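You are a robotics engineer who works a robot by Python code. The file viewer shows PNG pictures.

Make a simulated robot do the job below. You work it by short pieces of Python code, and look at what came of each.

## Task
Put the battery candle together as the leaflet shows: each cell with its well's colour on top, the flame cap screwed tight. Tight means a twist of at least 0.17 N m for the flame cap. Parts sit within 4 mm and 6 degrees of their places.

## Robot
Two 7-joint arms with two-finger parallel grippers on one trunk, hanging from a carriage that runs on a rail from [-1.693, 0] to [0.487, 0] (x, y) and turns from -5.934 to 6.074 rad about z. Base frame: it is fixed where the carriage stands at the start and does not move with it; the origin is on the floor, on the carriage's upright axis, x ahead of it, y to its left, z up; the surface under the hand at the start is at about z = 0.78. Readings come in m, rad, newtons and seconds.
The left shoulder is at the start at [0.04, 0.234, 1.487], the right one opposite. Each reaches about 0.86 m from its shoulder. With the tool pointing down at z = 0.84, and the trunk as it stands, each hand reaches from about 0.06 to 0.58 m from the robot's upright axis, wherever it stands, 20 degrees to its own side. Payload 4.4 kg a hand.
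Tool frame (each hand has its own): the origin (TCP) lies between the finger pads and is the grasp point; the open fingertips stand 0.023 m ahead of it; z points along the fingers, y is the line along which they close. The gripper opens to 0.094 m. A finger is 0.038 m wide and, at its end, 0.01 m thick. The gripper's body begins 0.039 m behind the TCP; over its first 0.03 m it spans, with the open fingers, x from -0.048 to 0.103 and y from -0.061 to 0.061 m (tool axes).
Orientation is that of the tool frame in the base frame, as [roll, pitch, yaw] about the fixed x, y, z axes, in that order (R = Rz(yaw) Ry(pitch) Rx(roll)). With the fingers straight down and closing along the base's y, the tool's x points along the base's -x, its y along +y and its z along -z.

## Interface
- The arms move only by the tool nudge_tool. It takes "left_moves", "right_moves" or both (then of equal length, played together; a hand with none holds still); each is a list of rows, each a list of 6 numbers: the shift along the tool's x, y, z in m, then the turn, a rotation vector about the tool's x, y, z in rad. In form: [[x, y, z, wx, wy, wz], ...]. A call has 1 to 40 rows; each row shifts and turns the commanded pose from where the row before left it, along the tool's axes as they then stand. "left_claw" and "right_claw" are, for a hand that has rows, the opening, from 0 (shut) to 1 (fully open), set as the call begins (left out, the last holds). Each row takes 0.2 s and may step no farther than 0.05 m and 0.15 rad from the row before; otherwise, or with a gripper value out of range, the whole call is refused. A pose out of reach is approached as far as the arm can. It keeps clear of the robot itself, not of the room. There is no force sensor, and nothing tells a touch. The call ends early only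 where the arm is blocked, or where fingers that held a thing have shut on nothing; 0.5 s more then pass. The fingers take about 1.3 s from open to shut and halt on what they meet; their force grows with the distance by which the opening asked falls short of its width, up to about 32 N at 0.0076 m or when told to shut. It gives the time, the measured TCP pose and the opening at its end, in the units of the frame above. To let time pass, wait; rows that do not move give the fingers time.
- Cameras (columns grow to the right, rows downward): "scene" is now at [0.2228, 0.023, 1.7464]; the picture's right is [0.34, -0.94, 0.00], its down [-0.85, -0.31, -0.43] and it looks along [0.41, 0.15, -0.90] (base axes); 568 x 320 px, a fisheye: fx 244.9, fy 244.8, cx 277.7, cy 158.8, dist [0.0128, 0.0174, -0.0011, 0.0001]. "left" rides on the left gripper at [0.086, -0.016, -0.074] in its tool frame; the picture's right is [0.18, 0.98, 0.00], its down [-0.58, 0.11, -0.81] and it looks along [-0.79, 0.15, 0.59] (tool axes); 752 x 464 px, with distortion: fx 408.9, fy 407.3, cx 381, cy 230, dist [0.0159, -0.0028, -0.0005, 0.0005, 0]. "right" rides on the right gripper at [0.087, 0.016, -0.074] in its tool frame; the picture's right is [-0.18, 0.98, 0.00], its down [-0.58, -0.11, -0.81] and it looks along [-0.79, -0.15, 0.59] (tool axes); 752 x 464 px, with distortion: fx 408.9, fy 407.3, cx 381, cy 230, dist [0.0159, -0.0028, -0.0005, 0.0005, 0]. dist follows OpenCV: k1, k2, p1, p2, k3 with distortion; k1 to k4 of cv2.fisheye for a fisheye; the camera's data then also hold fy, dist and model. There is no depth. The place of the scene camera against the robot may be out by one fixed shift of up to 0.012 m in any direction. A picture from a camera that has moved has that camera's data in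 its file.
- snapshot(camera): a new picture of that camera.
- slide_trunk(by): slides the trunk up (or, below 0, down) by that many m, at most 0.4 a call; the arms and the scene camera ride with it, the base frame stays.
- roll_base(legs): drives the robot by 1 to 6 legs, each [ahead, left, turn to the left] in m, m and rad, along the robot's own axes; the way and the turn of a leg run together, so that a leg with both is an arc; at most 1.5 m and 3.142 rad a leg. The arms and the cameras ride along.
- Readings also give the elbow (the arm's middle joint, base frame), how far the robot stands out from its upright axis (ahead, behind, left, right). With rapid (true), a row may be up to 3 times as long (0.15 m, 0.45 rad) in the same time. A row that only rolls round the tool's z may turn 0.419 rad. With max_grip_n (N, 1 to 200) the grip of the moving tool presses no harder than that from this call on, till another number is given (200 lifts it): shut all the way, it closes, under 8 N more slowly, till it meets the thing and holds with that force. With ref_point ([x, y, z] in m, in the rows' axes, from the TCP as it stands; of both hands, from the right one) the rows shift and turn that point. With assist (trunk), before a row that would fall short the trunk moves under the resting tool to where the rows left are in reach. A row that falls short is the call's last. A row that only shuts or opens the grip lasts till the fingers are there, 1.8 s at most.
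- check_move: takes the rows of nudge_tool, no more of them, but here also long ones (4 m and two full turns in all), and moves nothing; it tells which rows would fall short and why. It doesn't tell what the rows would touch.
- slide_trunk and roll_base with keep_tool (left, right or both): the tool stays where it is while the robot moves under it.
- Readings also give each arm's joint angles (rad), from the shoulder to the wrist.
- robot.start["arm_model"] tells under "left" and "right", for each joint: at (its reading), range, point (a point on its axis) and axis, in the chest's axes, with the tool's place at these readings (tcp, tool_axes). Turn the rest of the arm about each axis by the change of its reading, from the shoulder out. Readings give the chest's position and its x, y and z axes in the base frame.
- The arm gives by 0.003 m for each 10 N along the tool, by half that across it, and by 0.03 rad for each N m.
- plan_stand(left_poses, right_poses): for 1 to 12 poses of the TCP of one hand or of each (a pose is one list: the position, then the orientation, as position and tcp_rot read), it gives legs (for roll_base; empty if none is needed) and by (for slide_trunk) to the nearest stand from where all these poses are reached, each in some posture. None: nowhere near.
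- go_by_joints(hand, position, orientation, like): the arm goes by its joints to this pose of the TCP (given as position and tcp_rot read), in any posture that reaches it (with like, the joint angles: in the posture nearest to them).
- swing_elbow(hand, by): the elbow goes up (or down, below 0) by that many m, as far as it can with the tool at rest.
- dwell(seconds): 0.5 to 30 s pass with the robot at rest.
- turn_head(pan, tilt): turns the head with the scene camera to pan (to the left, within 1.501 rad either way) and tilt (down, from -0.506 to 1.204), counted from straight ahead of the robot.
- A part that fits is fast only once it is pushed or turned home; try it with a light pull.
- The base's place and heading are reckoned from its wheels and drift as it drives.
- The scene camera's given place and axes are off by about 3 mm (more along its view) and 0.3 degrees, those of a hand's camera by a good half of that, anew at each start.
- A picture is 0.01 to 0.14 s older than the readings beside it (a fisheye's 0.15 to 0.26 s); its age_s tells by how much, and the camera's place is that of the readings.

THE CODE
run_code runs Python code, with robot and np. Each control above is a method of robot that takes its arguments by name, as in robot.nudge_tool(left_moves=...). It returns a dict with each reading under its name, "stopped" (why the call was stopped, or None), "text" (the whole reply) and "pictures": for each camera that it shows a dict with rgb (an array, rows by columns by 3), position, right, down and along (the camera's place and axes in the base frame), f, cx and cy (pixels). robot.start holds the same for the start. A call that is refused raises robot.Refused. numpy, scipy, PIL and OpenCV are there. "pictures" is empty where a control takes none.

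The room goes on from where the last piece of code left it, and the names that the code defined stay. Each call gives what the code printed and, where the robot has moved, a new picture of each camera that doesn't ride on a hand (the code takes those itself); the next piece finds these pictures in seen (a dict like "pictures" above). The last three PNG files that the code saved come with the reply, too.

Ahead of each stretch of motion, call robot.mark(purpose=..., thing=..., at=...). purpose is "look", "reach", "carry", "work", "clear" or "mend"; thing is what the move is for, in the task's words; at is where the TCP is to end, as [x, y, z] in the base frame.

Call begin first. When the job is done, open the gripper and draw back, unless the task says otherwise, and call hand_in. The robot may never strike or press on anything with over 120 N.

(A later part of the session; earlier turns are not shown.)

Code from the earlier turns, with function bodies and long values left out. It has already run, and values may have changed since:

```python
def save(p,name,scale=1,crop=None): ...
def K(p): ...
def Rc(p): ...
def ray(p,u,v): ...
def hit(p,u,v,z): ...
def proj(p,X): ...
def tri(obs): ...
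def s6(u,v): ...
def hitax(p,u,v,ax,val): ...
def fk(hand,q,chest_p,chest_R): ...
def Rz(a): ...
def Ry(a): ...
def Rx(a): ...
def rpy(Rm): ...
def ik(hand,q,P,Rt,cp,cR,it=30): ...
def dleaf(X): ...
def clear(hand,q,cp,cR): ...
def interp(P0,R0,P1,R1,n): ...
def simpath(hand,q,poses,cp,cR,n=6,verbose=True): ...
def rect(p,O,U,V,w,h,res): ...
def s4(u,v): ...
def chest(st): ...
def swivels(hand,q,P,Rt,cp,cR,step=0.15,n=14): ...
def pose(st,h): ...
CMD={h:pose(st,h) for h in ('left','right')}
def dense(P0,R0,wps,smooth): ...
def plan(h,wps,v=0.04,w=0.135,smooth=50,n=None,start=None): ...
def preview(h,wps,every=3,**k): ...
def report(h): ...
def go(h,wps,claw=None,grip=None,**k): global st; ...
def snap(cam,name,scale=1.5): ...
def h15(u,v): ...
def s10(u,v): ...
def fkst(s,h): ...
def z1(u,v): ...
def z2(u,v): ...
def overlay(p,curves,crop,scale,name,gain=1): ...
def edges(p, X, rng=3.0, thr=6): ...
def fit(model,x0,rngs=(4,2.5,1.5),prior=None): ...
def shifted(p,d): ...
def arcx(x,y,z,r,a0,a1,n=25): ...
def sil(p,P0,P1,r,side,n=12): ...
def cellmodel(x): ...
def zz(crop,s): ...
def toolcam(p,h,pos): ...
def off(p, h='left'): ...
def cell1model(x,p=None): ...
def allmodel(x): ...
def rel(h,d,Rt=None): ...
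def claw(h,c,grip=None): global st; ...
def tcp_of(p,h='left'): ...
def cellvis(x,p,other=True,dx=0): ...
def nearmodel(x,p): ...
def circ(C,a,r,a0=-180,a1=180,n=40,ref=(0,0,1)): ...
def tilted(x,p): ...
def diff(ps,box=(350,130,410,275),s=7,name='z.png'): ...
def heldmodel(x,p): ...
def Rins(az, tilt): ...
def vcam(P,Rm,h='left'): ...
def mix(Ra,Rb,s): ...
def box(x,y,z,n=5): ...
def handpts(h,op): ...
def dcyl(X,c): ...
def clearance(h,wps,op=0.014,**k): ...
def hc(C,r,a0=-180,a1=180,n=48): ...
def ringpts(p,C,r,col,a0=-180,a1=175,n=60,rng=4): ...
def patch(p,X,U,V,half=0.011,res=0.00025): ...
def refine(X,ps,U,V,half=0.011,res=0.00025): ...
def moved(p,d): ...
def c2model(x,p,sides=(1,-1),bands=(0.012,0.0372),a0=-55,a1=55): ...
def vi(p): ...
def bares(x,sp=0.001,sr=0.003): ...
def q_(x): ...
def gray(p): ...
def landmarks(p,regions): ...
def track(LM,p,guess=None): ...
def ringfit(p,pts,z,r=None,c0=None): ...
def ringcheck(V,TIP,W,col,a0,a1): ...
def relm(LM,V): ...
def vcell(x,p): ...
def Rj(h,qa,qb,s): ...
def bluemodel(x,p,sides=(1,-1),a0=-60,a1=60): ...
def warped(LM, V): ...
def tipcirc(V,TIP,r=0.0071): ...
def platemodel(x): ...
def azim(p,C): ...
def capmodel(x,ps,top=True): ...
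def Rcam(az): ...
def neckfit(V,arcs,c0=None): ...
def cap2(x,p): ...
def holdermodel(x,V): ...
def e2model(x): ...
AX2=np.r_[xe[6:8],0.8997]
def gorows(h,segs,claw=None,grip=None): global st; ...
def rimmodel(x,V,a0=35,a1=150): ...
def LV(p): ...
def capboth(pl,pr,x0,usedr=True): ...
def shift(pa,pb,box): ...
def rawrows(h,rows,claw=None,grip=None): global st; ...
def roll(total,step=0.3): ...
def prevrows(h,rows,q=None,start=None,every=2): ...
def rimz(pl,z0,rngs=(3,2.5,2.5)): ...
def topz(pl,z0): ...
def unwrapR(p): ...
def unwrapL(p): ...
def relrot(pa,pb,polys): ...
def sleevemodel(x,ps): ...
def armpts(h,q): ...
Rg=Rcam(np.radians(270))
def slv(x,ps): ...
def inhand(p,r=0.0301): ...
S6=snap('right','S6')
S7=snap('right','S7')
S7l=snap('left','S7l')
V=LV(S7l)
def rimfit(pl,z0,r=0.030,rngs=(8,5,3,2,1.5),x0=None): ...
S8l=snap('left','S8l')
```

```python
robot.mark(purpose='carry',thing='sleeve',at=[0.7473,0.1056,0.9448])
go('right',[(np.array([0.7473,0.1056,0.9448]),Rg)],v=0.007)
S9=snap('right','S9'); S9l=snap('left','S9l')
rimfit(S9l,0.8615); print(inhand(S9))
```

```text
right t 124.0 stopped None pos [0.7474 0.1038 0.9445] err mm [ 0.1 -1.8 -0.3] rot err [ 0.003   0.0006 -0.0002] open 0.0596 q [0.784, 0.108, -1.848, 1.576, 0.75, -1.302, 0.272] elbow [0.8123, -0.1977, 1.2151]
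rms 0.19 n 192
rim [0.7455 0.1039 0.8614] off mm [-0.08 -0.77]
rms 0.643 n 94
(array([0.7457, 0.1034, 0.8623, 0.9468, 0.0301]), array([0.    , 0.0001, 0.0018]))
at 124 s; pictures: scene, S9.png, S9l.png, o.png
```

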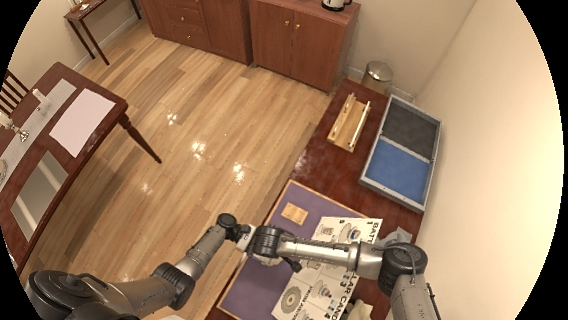

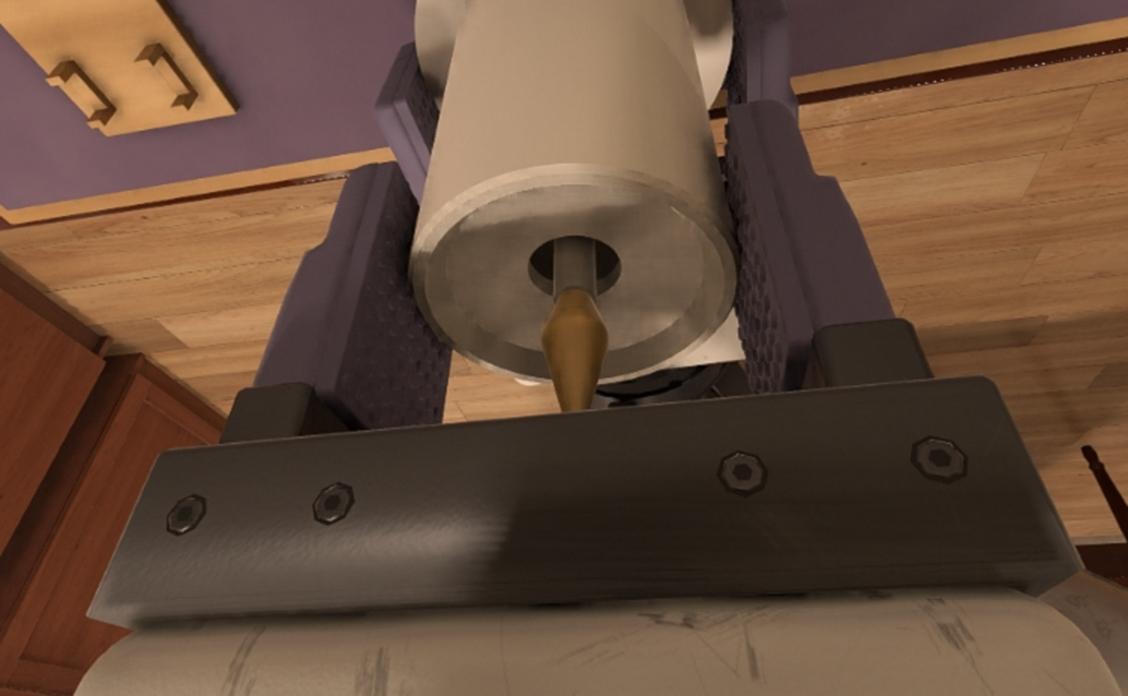

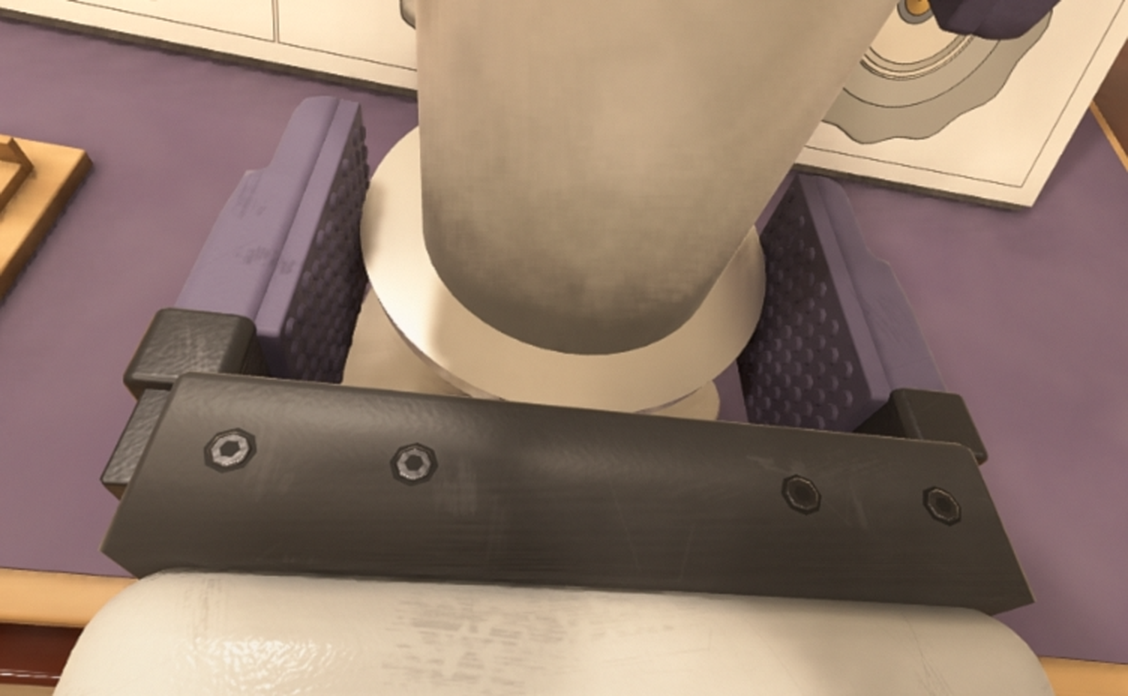

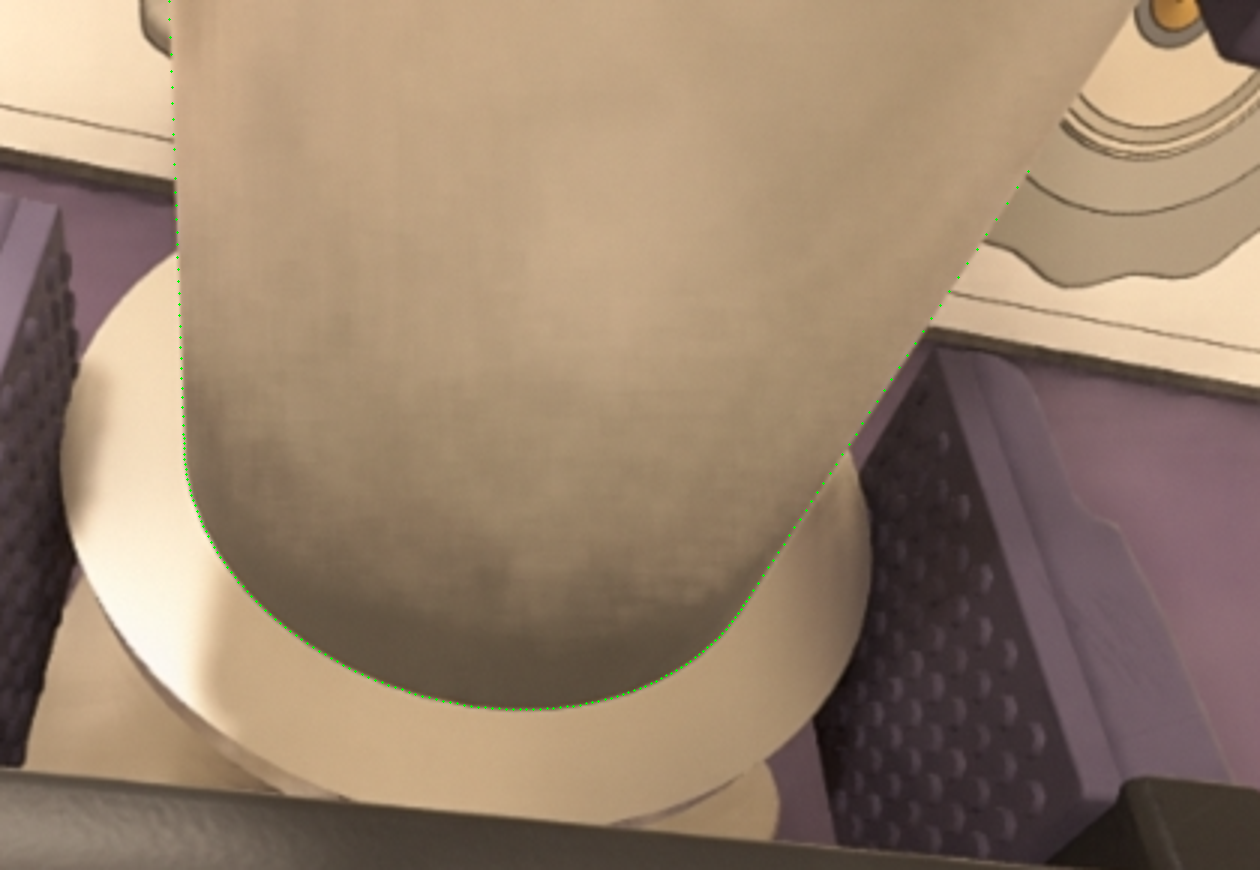

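```python
robot.mark(purpose='clear',thing='sleeve',at=[0.7473,0.1056,1.10])
st=robot.nudge_tool(left_moves=[[0]*6],right_moves=[[0]*6],left_claw=1.0,right_claw=1.0)
report('left'); report('right')
S10=snap('right','S10'); S10l=snap('left','S10l')
rimfit(S10l,0.8615)
wl=[rel('left',[-0.004,0.075,0.008]),rel('left',[-0.008,0.14,0.09])]
wr=[rel('right',[0,0,0.155])]
preview('left',wl); preview('right',wr)
```

```text
left t 125.0 stopped None pos [0.7459 0.1221 0.8621] err mm [-0.1  0.9 -0.2] rot err [0.0005 0.0005 0.0019] open 0.0941 q [0.002, 0.045, -0.08, 0.855, 1.532, -1.552, 0.853] elbow [0.5128, 0.2557, 1.1137]
right t 125.0 stopped None pos [0.7472 0.1038 0.9446] err mm [-0.1 -1.8 -0.2] rot err [0.004  0.0006 0.0028] open 0.0935 q [0.784, 0.108, -1.848, 1.576, 0.75, -1.302, 0.272] elbow [0.8123, -0.1977, 1.2151]
rms 0.147 n 194
rim [0.7458 0.1039 0.8615] off mm [ 0.21 -0.74]
0 [0.745 0.139 0.864] cam [0.758 0.206 0.956] e0.000 leaf 0.266 elb [0.51 0.27 1.11] [-0.01  0.07 -0.07  0.88  1.54 -1.58  0.87]
3 [0.74  0.228 0.911] cam [0.753 0.295 1.003] e0.000 leaf 0.366 elb [0.48 0.31 1.12] [-0.07  0.2   0.    1.09  1.63 -1.7   1.01]
5 [0.738 0.261 0.952] cam [0.751 0.328 1.044] e0.000 leaf 0.412 elb [0.46 0.33 1.12] [-0.13  0.26  0.05  1.26  1.68 -1.75  1.14]
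6 every row is in reach
0 [0.747 0.106 0.964] cam [0.731 0.02  1.038] e0.000 leaf 0.132 elb [ 0.82 -0.2   1.22] [ 0.81  0.11 -1.83  1.63  0.77 -1.35  0.3 ]
3 [0.747 0.106 1.08 ] cam [0.731 0.02  1.154] e0.000 leaf 0.191 elb [ 0.85 -0.2   1.26] [ 0.94  0.14 -1.73  1.92  0.9  -1.58  0.4 ]
4 [0.747 0.106 1.1  ] cam [0.731 0.02  1.174] e0.000 leaf 0.202 elb [ 0.86 -0.2   1.27] [ 0.96  0.14 -1.7   1.96  0.93 -1.61  0.42]
5 every row is in reach
at 125 s; pictures: scene, S10.png, S10l.png, o.png
```

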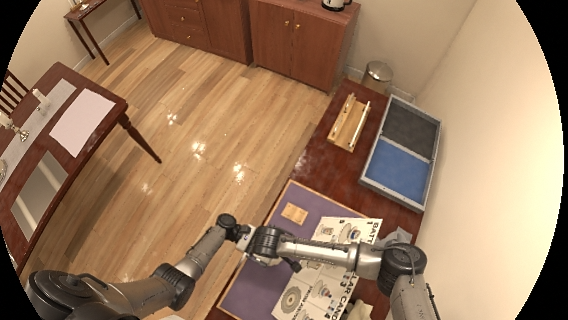

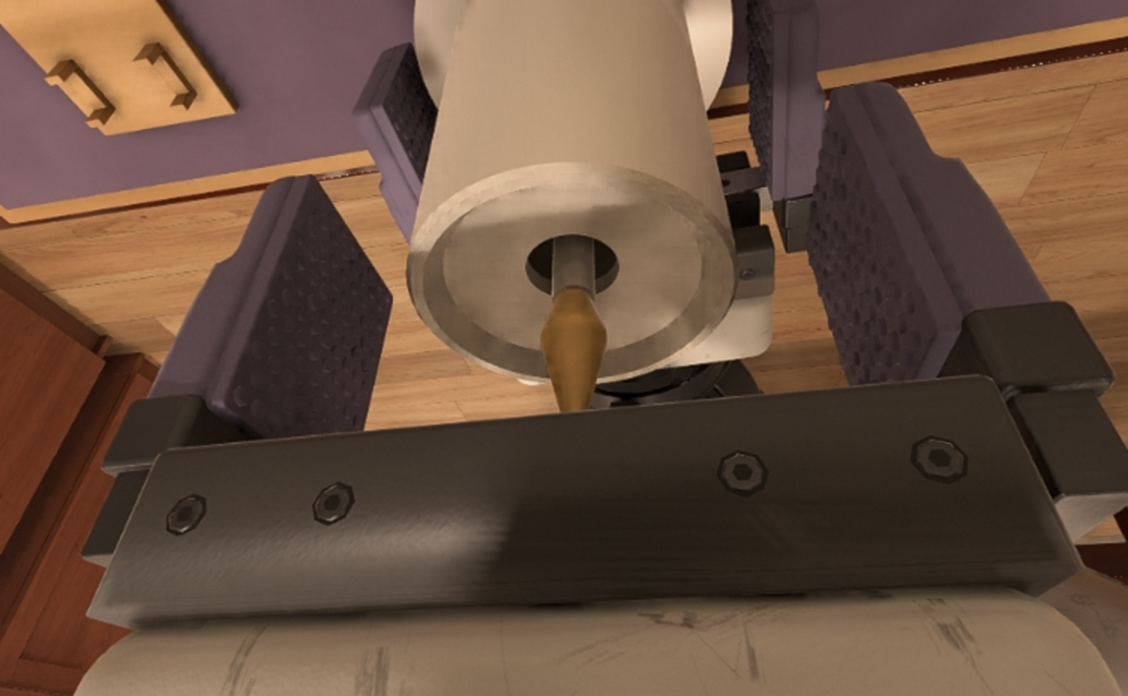

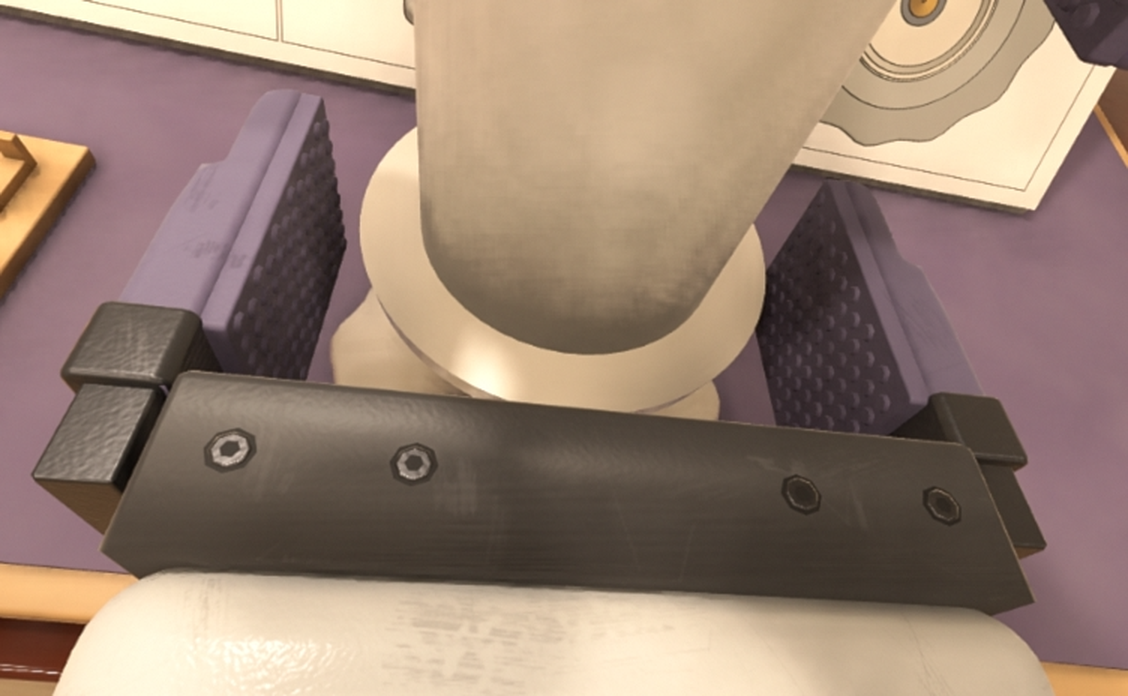

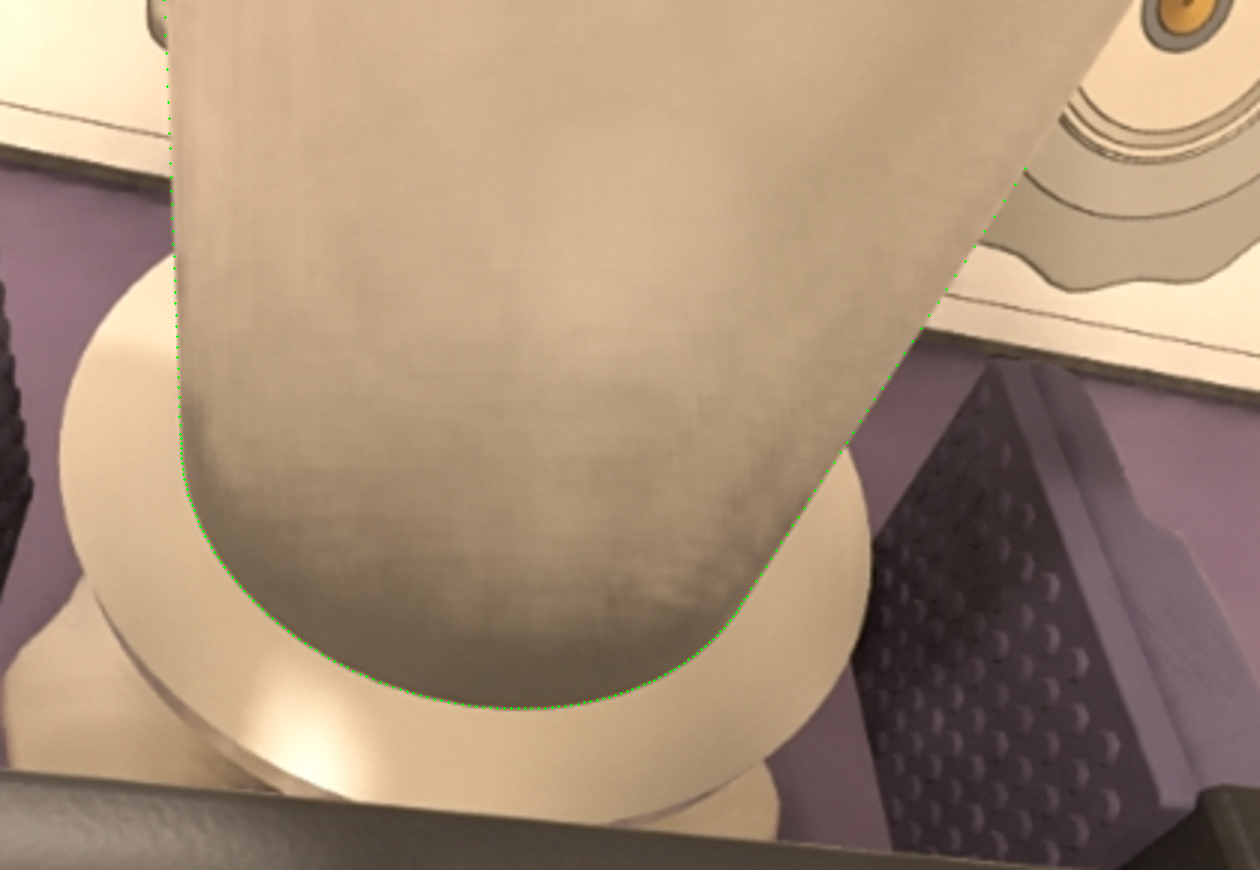

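```python
wl=[rel('left',[-0.004,0.075,0.007]),rel('left',[-0.008,0.16,0.05])]
wr=[rel('right',[0,0,0.10]),(np.array([0.64,0.06,1.11]),Rg)]
rl,pl=plan('left',wl,n=8); rr,pr=plan('right',wr,n=8)
for (a,_),(b,_) in zip(pl,pr): print(np.round(a,3),np.round(b,3))
preview('right',wr,n=8)
c=robot.check_move(left_moves=rl,right_moves=rr)['text']; print(c)
assert 'every row is in reach' in c
assert all(np.linalg.norm(b[:2]-CMD['right'][0][:2])<0.003 for b,_ in pr if b[2]<1.015)
robot.mark(purpose='clear',thing='battery candle',at=[0.64,0.06,1.11])
st=robot.nudge_tool(left_moves=rl,right_moves=rr); CMD['left']=pl[-1]; CMD['right']=pr[-1]
report('left'); report('right')
Z=snap('scene','Z',2.5); Zl=snap('left','Zl'); Zr=snap('right','Zr')
```

```text
[0.745 0.133 0.863] [0.747 0.106 0.961]
[0.744 0.157 0.866] [0.747 0.106 0.994]
[0.743 0.182 0.869] [0.746 0.105 1.026]
[0.742 0.205 0.875] [0.731 0.099 1.053]
[0.741 0.227 0.885] [0.705 0.088 1.07 ]
[0.74  0.249 0.896] [0.679 0.077 1.086]
[0.739 0.27  0.907] [0.653 0.066 1.102]
[0.738 0.281 0.912] [0.64 0.06 1.11]
0 [0.747 0.106 0.961] cam [0.731 0.02  1.035] e0.000 leaf 0.130 elb [ 0.82 -0.2   1.22] [ 0.8   0.11 -1.84  1.62  0.76 -1.34  0.29]
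3 [0.731 0.099 1.053] cam [0.715 0.013 1.127] e0.000 leaf 0.172 elb [ 0.84 -0.21  1.25] [ 0.89  0.15 -1.77  1.91  0.84 -1.54  0.42]
6 [0.653 0.066 1.102] cam [ 0.637 -0.02   1.176] e0.000 leaf 0.173 elb [ 0.83 -0.21  1.23] [ 0.85  0.14 -1.81  2.19  0.8  -1.73  0.65]
7 [0.64 0.06 1.11] cam [ 0.624 -0.026  1.184] e0.000 leaf 0.172 elb [ 0.83 -0.2   1.23] [ 0.84  0.13 -1.82  2.23  0.8  -1.76  0.69]
8 every row is in reach
every row is in reach
left t 127.1 stopped None pos [0.7388 0.2821 0.9136] err mm [0.8 0.9 1.3] rot err [0.0005 0.0003 0.0019] open 0.0941 q [-0.028, 0.276, 0.038, 0.997, 1.658, -1.777, 0.965] elbow [0.4899, 0.3436, 1.1248]
right t 127.1 stopped None pos [0.6402 0.0601 1.1082] err mm [ 0.2  0.1 -1.8] rot err [ 0.004  -0.0016  0.0028] open 0.0935 q [0.84, 0.136, -1.819, 2.225, 0.791, -1.758, 0.679] elbow [0.8266, -0.2067, 1.2299]
at 127 s; pictures: scene, Z.png, Zl.png, Zr.png
```

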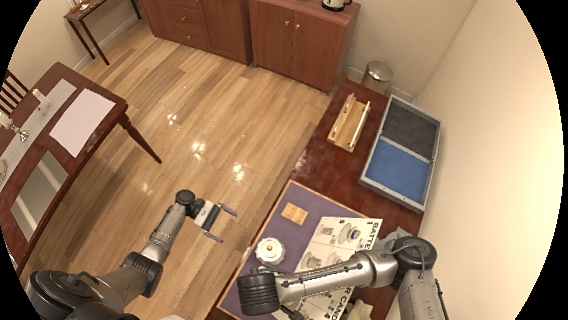

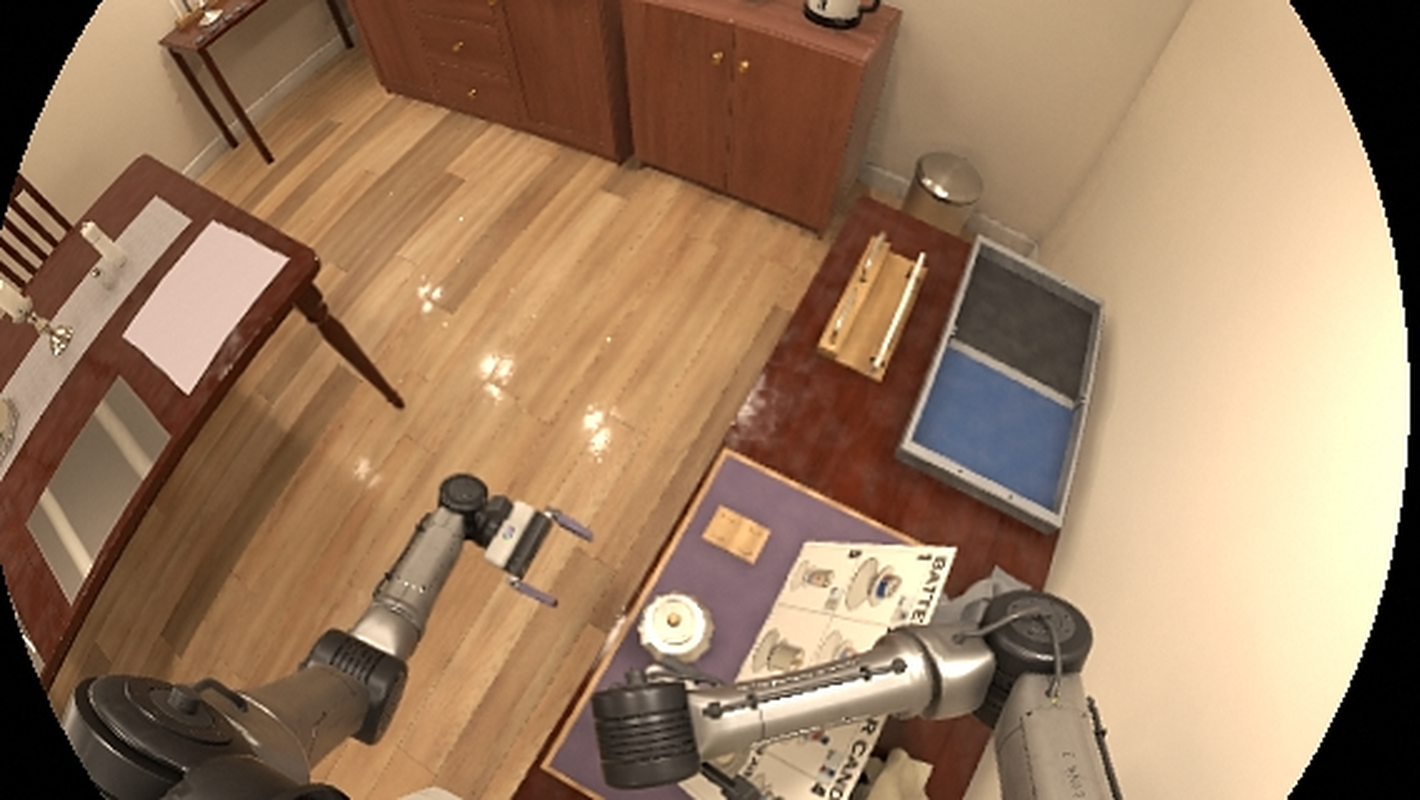

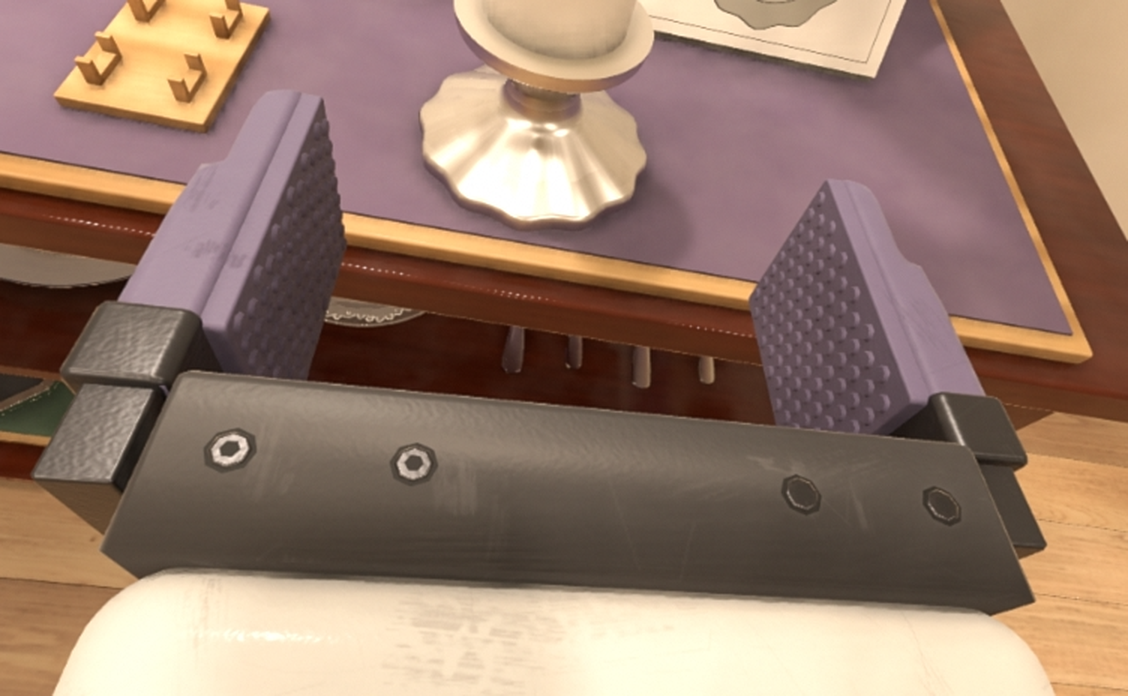

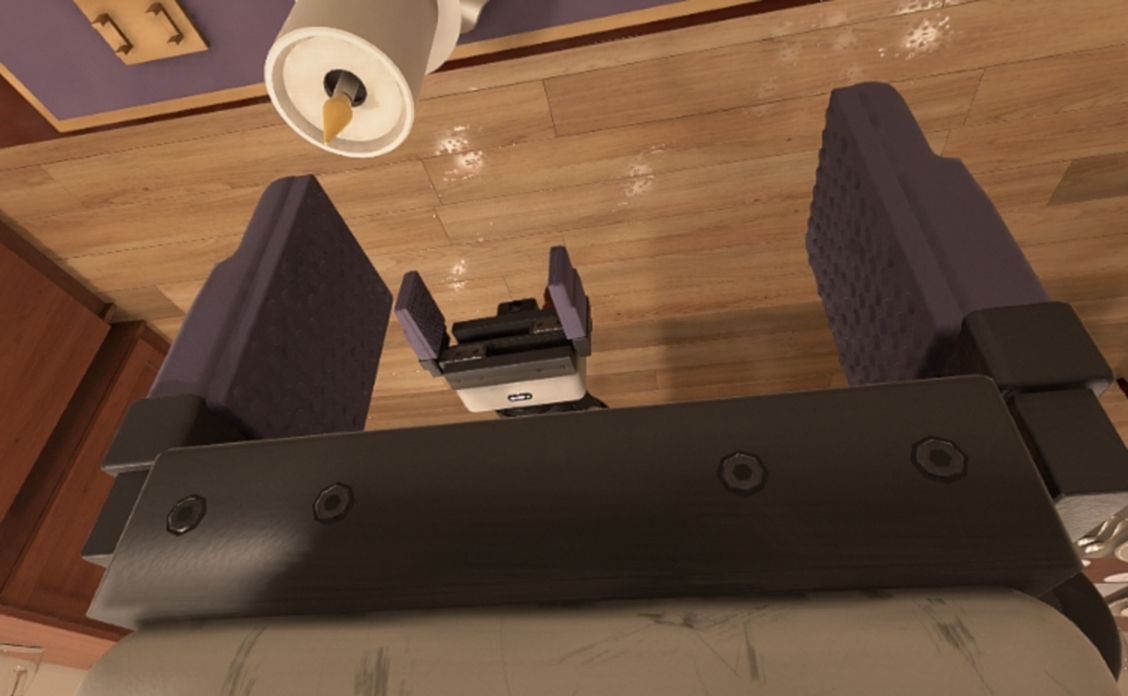

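Request:
hand_in()

```text
Handed in.
```

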